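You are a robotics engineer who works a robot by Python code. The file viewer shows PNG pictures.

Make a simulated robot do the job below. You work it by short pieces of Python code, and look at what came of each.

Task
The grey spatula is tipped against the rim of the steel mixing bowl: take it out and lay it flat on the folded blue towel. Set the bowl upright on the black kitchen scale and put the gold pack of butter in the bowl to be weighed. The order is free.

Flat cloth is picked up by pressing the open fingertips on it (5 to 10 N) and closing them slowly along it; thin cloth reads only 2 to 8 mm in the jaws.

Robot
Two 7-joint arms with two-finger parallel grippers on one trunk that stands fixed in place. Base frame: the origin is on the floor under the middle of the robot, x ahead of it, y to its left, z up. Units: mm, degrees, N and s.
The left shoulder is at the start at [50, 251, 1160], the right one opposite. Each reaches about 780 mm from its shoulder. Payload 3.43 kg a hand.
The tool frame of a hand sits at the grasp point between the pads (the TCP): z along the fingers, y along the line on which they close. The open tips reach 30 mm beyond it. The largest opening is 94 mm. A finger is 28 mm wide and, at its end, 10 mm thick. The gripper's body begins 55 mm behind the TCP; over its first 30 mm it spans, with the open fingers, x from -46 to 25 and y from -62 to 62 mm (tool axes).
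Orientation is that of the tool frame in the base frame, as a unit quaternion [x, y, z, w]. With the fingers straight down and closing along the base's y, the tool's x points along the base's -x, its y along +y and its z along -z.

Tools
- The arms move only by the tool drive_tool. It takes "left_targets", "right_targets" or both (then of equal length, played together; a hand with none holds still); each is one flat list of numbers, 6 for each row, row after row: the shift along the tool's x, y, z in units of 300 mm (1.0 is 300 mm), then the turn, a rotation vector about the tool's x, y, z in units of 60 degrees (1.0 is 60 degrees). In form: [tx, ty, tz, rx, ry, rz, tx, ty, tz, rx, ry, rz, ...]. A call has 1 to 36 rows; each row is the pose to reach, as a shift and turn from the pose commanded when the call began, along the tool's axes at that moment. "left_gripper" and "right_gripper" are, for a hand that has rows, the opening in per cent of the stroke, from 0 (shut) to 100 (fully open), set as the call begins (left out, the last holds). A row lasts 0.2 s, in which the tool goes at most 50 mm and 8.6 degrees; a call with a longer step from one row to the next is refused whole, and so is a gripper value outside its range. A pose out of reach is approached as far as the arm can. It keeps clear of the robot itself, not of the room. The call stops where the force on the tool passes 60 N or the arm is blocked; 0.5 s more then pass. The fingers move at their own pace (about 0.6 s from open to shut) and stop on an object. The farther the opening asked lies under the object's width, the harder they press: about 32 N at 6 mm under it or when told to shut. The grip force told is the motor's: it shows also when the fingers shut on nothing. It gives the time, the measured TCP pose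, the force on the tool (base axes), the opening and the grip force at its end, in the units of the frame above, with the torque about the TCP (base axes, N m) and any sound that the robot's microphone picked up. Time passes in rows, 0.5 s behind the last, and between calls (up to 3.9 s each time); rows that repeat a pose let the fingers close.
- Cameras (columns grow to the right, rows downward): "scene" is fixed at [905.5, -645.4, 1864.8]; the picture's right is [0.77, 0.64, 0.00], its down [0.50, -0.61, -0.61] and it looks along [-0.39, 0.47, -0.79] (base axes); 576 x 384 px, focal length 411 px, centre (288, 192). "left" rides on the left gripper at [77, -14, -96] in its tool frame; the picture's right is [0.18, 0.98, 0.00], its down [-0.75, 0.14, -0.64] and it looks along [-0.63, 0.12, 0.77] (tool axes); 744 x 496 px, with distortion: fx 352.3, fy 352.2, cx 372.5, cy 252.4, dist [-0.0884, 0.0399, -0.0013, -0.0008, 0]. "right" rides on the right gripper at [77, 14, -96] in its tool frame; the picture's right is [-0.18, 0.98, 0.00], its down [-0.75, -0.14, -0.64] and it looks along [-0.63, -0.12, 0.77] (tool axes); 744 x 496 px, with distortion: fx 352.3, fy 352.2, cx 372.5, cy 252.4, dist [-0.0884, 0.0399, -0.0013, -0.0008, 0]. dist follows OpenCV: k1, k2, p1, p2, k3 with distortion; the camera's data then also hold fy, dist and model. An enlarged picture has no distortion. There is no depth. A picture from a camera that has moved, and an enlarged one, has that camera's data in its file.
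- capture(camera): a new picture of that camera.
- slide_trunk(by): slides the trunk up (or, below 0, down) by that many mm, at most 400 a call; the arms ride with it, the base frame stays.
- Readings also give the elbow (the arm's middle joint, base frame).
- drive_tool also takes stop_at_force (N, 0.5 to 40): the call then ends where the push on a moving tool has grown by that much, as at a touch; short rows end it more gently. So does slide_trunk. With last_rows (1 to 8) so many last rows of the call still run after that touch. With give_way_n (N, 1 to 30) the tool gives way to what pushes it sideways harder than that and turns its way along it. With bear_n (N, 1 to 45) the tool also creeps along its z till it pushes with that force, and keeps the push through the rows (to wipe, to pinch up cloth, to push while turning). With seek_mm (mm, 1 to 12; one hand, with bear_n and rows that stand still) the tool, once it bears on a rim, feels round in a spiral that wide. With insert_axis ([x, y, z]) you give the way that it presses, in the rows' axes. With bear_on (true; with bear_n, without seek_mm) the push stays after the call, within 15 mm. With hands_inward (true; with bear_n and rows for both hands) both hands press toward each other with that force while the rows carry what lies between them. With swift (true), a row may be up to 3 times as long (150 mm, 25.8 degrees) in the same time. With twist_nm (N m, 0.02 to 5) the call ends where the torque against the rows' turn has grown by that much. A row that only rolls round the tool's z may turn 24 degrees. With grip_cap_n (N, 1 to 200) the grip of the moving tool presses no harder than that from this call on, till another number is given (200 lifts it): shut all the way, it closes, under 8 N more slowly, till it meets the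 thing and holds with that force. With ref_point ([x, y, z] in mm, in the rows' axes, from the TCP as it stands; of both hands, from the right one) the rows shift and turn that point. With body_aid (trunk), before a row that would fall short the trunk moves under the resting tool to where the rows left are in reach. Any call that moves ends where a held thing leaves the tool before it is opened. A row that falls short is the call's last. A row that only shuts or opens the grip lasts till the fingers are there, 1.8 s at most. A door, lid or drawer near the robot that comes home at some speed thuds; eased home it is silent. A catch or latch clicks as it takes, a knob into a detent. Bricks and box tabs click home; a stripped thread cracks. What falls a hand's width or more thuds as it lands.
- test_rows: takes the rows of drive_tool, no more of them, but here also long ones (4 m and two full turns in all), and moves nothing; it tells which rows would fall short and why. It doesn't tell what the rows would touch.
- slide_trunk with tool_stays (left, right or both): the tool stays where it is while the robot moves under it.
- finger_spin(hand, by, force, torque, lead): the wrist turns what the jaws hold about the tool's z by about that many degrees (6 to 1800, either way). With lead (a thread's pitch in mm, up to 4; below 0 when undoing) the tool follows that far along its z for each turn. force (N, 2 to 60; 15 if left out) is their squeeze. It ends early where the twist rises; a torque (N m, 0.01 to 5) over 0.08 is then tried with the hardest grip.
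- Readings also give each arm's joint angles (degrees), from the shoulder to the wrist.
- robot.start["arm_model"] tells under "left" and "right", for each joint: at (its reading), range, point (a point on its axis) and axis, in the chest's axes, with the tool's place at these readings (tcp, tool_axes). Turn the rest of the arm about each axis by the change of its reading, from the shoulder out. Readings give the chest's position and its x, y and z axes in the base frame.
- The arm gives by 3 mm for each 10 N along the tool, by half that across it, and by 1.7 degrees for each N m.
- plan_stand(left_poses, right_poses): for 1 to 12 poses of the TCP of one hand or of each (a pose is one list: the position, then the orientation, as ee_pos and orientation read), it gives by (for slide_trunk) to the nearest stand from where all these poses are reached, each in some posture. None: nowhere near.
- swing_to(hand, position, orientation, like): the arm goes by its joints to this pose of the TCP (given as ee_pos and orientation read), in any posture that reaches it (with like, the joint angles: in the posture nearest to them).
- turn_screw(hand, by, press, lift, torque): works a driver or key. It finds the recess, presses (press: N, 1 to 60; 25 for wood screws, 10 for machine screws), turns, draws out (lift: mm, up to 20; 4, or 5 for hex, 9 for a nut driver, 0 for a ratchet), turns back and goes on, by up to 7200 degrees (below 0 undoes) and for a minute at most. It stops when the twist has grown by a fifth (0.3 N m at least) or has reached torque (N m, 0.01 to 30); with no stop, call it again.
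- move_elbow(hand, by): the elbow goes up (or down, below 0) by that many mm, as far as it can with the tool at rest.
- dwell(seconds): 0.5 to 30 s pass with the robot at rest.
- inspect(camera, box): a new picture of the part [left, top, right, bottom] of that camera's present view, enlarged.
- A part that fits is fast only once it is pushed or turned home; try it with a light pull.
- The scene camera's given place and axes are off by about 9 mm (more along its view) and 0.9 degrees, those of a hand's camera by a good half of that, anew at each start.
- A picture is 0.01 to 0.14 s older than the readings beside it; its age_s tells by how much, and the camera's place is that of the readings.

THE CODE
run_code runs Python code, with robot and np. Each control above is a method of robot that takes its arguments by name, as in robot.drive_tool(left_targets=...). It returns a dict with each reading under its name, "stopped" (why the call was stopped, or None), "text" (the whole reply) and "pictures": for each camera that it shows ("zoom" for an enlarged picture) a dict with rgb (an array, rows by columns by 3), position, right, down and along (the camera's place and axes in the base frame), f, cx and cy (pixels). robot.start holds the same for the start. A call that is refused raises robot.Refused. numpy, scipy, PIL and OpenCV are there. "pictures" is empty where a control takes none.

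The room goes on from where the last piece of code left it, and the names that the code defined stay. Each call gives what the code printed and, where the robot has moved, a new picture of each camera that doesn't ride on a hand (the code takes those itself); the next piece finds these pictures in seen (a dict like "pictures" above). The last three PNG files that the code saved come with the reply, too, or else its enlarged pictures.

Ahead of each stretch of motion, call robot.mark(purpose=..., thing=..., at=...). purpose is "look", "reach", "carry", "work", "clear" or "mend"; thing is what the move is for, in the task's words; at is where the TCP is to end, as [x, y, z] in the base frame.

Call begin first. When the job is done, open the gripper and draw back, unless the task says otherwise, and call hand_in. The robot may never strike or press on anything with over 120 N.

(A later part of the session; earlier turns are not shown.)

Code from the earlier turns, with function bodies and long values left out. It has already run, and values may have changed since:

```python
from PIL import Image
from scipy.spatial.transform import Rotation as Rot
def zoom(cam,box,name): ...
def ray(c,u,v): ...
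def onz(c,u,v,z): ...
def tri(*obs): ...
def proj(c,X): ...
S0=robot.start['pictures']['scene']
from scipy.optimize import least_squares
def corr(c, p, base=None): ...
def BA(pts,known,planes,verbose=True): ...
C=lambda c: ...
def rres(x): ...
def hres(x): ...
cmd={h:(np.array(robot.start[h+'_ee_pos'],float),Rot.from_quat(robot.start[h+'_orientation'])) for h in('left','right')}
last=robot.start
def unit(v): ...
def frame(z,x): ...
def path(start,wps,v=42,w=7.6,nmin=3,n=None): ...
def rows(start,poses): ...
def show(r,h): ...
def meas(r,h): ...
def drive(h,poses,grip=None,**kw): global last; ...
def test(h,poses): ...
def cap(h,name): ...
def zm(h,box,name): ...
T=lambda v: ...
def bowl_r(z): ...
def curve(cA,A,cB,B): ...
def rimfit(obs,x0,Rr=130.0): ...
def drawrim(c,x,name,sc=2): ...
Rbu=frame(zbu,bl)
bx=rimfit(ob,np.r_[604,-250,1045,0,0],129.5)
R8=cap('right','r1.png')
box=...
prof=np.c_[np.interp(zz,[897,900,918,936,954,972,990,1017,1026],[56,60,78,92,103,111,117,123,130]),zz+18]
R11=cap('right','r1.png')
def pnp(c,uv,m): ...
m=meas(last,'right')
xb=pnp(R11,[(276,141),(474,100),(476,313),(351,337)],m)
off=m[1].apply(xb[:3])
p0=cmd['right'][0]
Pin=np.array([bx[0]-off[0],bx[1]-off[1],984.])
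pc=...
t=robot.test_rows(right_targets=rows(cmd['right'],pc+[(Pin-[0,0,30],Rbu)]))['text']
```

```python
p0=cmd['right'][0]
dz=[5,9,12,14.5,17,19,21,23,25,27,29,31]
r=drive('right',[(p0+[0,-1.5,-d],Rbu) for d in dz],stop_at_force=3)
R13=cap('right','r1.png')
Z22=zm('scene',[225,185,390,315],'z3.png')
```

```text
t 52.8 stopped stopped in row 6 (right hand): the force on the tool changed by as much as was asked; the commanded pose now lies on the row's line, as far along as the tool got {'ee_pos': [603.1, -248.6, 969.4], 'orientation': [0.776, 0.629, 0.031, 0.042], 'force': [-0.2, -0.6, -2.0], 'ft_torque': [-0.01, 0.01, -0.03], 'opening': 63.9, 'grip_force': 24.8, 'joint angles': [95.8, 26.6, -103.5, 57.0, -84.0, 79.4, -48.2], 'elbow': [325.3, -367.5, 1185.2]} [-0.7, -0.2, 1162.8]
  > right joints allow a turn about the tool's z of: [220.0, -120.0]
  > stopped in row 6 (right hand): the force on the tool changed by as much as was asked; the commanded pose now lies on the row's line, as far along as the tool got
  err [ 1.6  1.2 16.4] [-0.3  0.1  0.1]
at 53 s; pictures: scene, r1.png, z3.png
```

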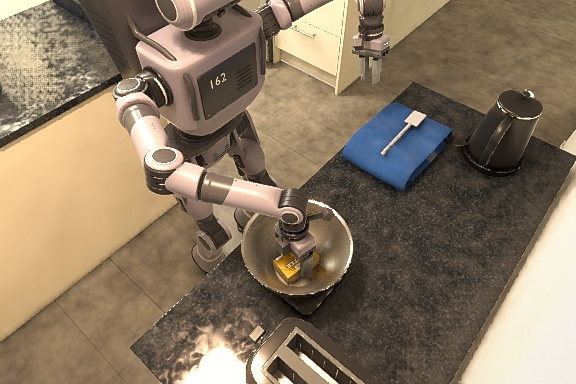

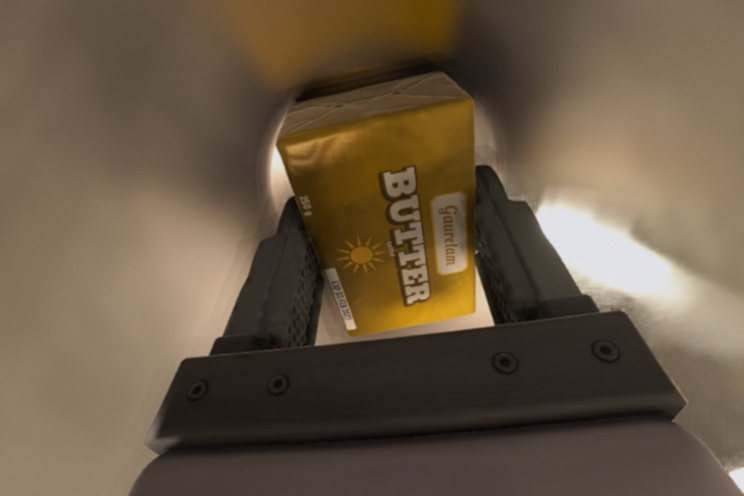

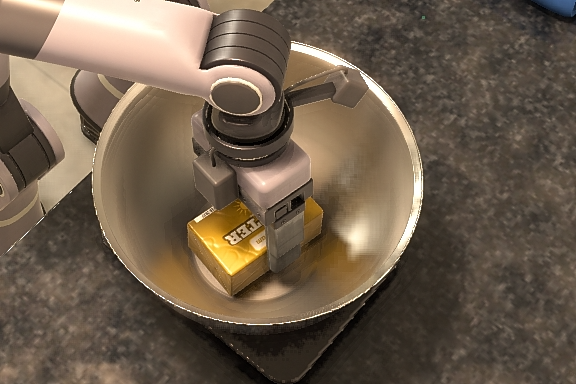

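```python
p0,r0=cmd['right']
Pend=np.array([450,-290,1150.])
robot.mark(purpose='clear',thing='gold pack of butter',at=[float(x) for x in Pend])
r=drive('right',[(p0,r0)]*2,grip=88,grip_cap_n=200)
if r['right_opening']>78:
    pu=path(cmd['right'],[(p0+[-3,0,70],r0),(np.array([570,-256,1118.]),r0),(Pend,r0)],v=38)
    print([p.round().tolist() for p,_ in pu])
    r=drive('right',pu)
R14=cap('right','r1.png')
Z23=zm('scene',[225,185,390,315],'z2.png')
Z24=zm('scene',[325,90,475,190],'z3.png')
```

```text
t 53.8 stopped None {'ee_pos': [603.1, -248.4, 969.5], 'orientation': [0.776, 0.629, 0.031, 0.042], 'force': [-0.9, 0.3, -0.8], 'mean force': [0.05, -0.14, -0.68], 'ft_torque': [-0.02, 0.01, -0.01], 'opening': 83.0, 'grip_force': 0.0, 'joint angles': [95.7, 26.5, -103.4, 56.9, -83.9, 79.4, -48.2], 'elbow': [325.3, -367.5, 1185.2]} [-0.9, -0.1, 1162.8]
  > right joints allow a turn about the tool's z of: [220.0, -120.0]
  err [0.  0.2 0.1] [0. 0. 0.]
[[603.0, -249.0, 984.0], [602.0, -249.0, 1012.0], [599.0, -249.0, 1048.0], [590.0, -251.0, 1084.0], [573.0, -255.0, 1115.0], [542.0, -264.0, 1134.0], [508.0, -273.0, 1144.0], [479.0, -282.0, 1149.0], [460.0, -287.0, 1150.0], [450.0, -290.0, 1150.0]]
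t 56.1 stopped None {'ee_pos': [450.0, -290.6, 1148.7], 'orientation': [0.776, 0.629, 0.031, 0.043], 'force': [0.0, 0.2, 0.3], 'ft_torque': [-0.01, -0.03, -0.02], 'opening': 83.0, 'grip_force': 0.0, 'joint angles': [119.7, 51.9, -96.8, 96.6, -75.1, 101.2, -33.1], 'elbow': [221.1, -473.4, 1257.1]} [-1.0, -0.1, 1162.7]
  > right joints allow a turn about the tool's z of: [210.0, -140.0]
  err [-0.  -0.6 -1.3] [-0.1 -0.1 -0. ]
at 56 s; pictures: scene, r1.png, z2.png, z3.png
```

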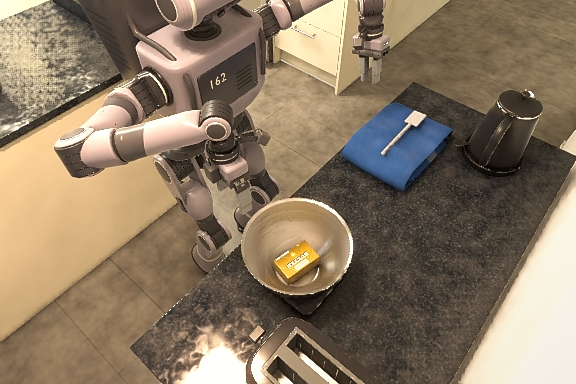

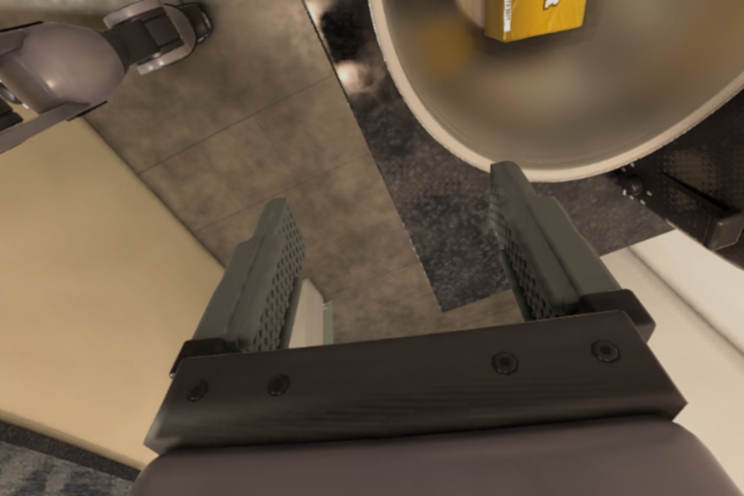

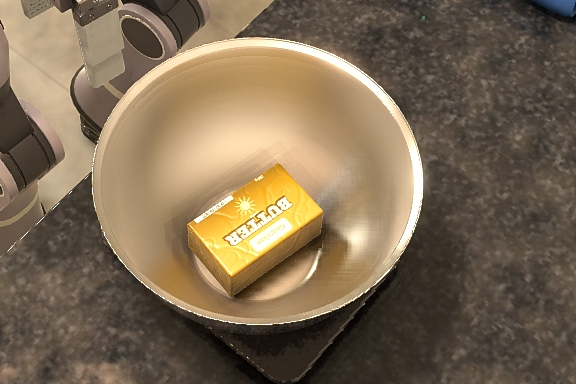

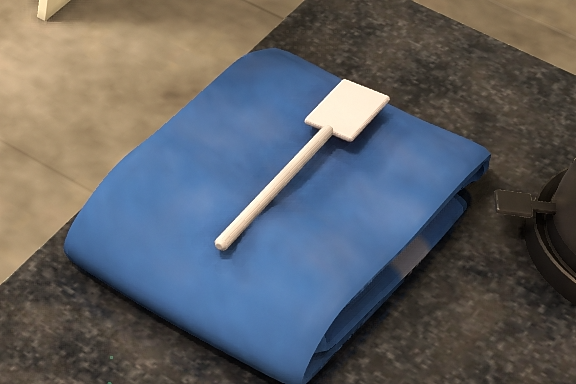

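```python
ob=[(Z23,u,v) for u,v in [(92,182),(255,38),(423,185),(260,326)]]+[(R14,u,v) for u,v in [(368,2),(385,62),(420,122),(470,163),(550,182),(620,169),(690,130),(742,90)]]
rimfit(ob,np.r_[604,-250,1045,0,0],129.5)
L7=cap('left','l1.png')
J=np.array([577.5,350.8,971.]);p,e=ray(C(Z24),221,246)
ts=np.linspace(900,1400,5000);W=p+ts[:,None]*e;d=np.linalg.norm(W-J,axis=1);i=np.where(np.diff(np.sign(d-169)))[0];print('handle end',W[i].round())
S1=cap('scene',None)
Image.fromarray(np.hstack([S0['rgb'],S1['rgb']])).save('z1.png')
```

```text
[ 6.0590e+02 -2.5120e+02  1.0441e+03 -1.0000e+00  1.2000e+00] [ 0.2  0.2 -0.9  0.1  0.   0.1 -0.1 -0.9 -1.   0.8  0.  -0. ]
handle end [[580. 182. 973.]]
at 56 s; pictures: l1.png, z1.png
```

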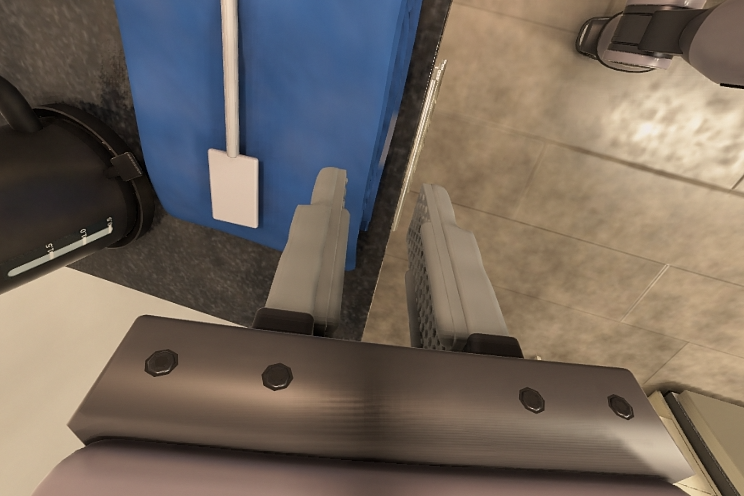

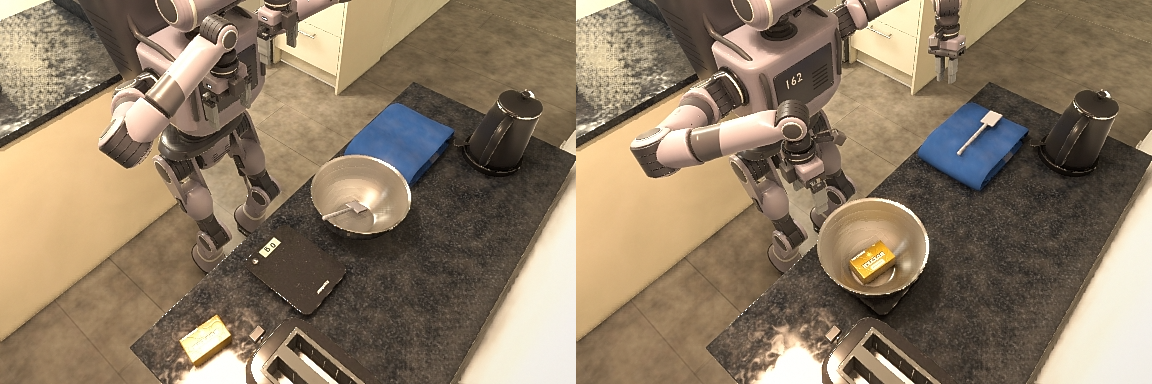

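Request:
hand_in()

```text
Handed in.
```

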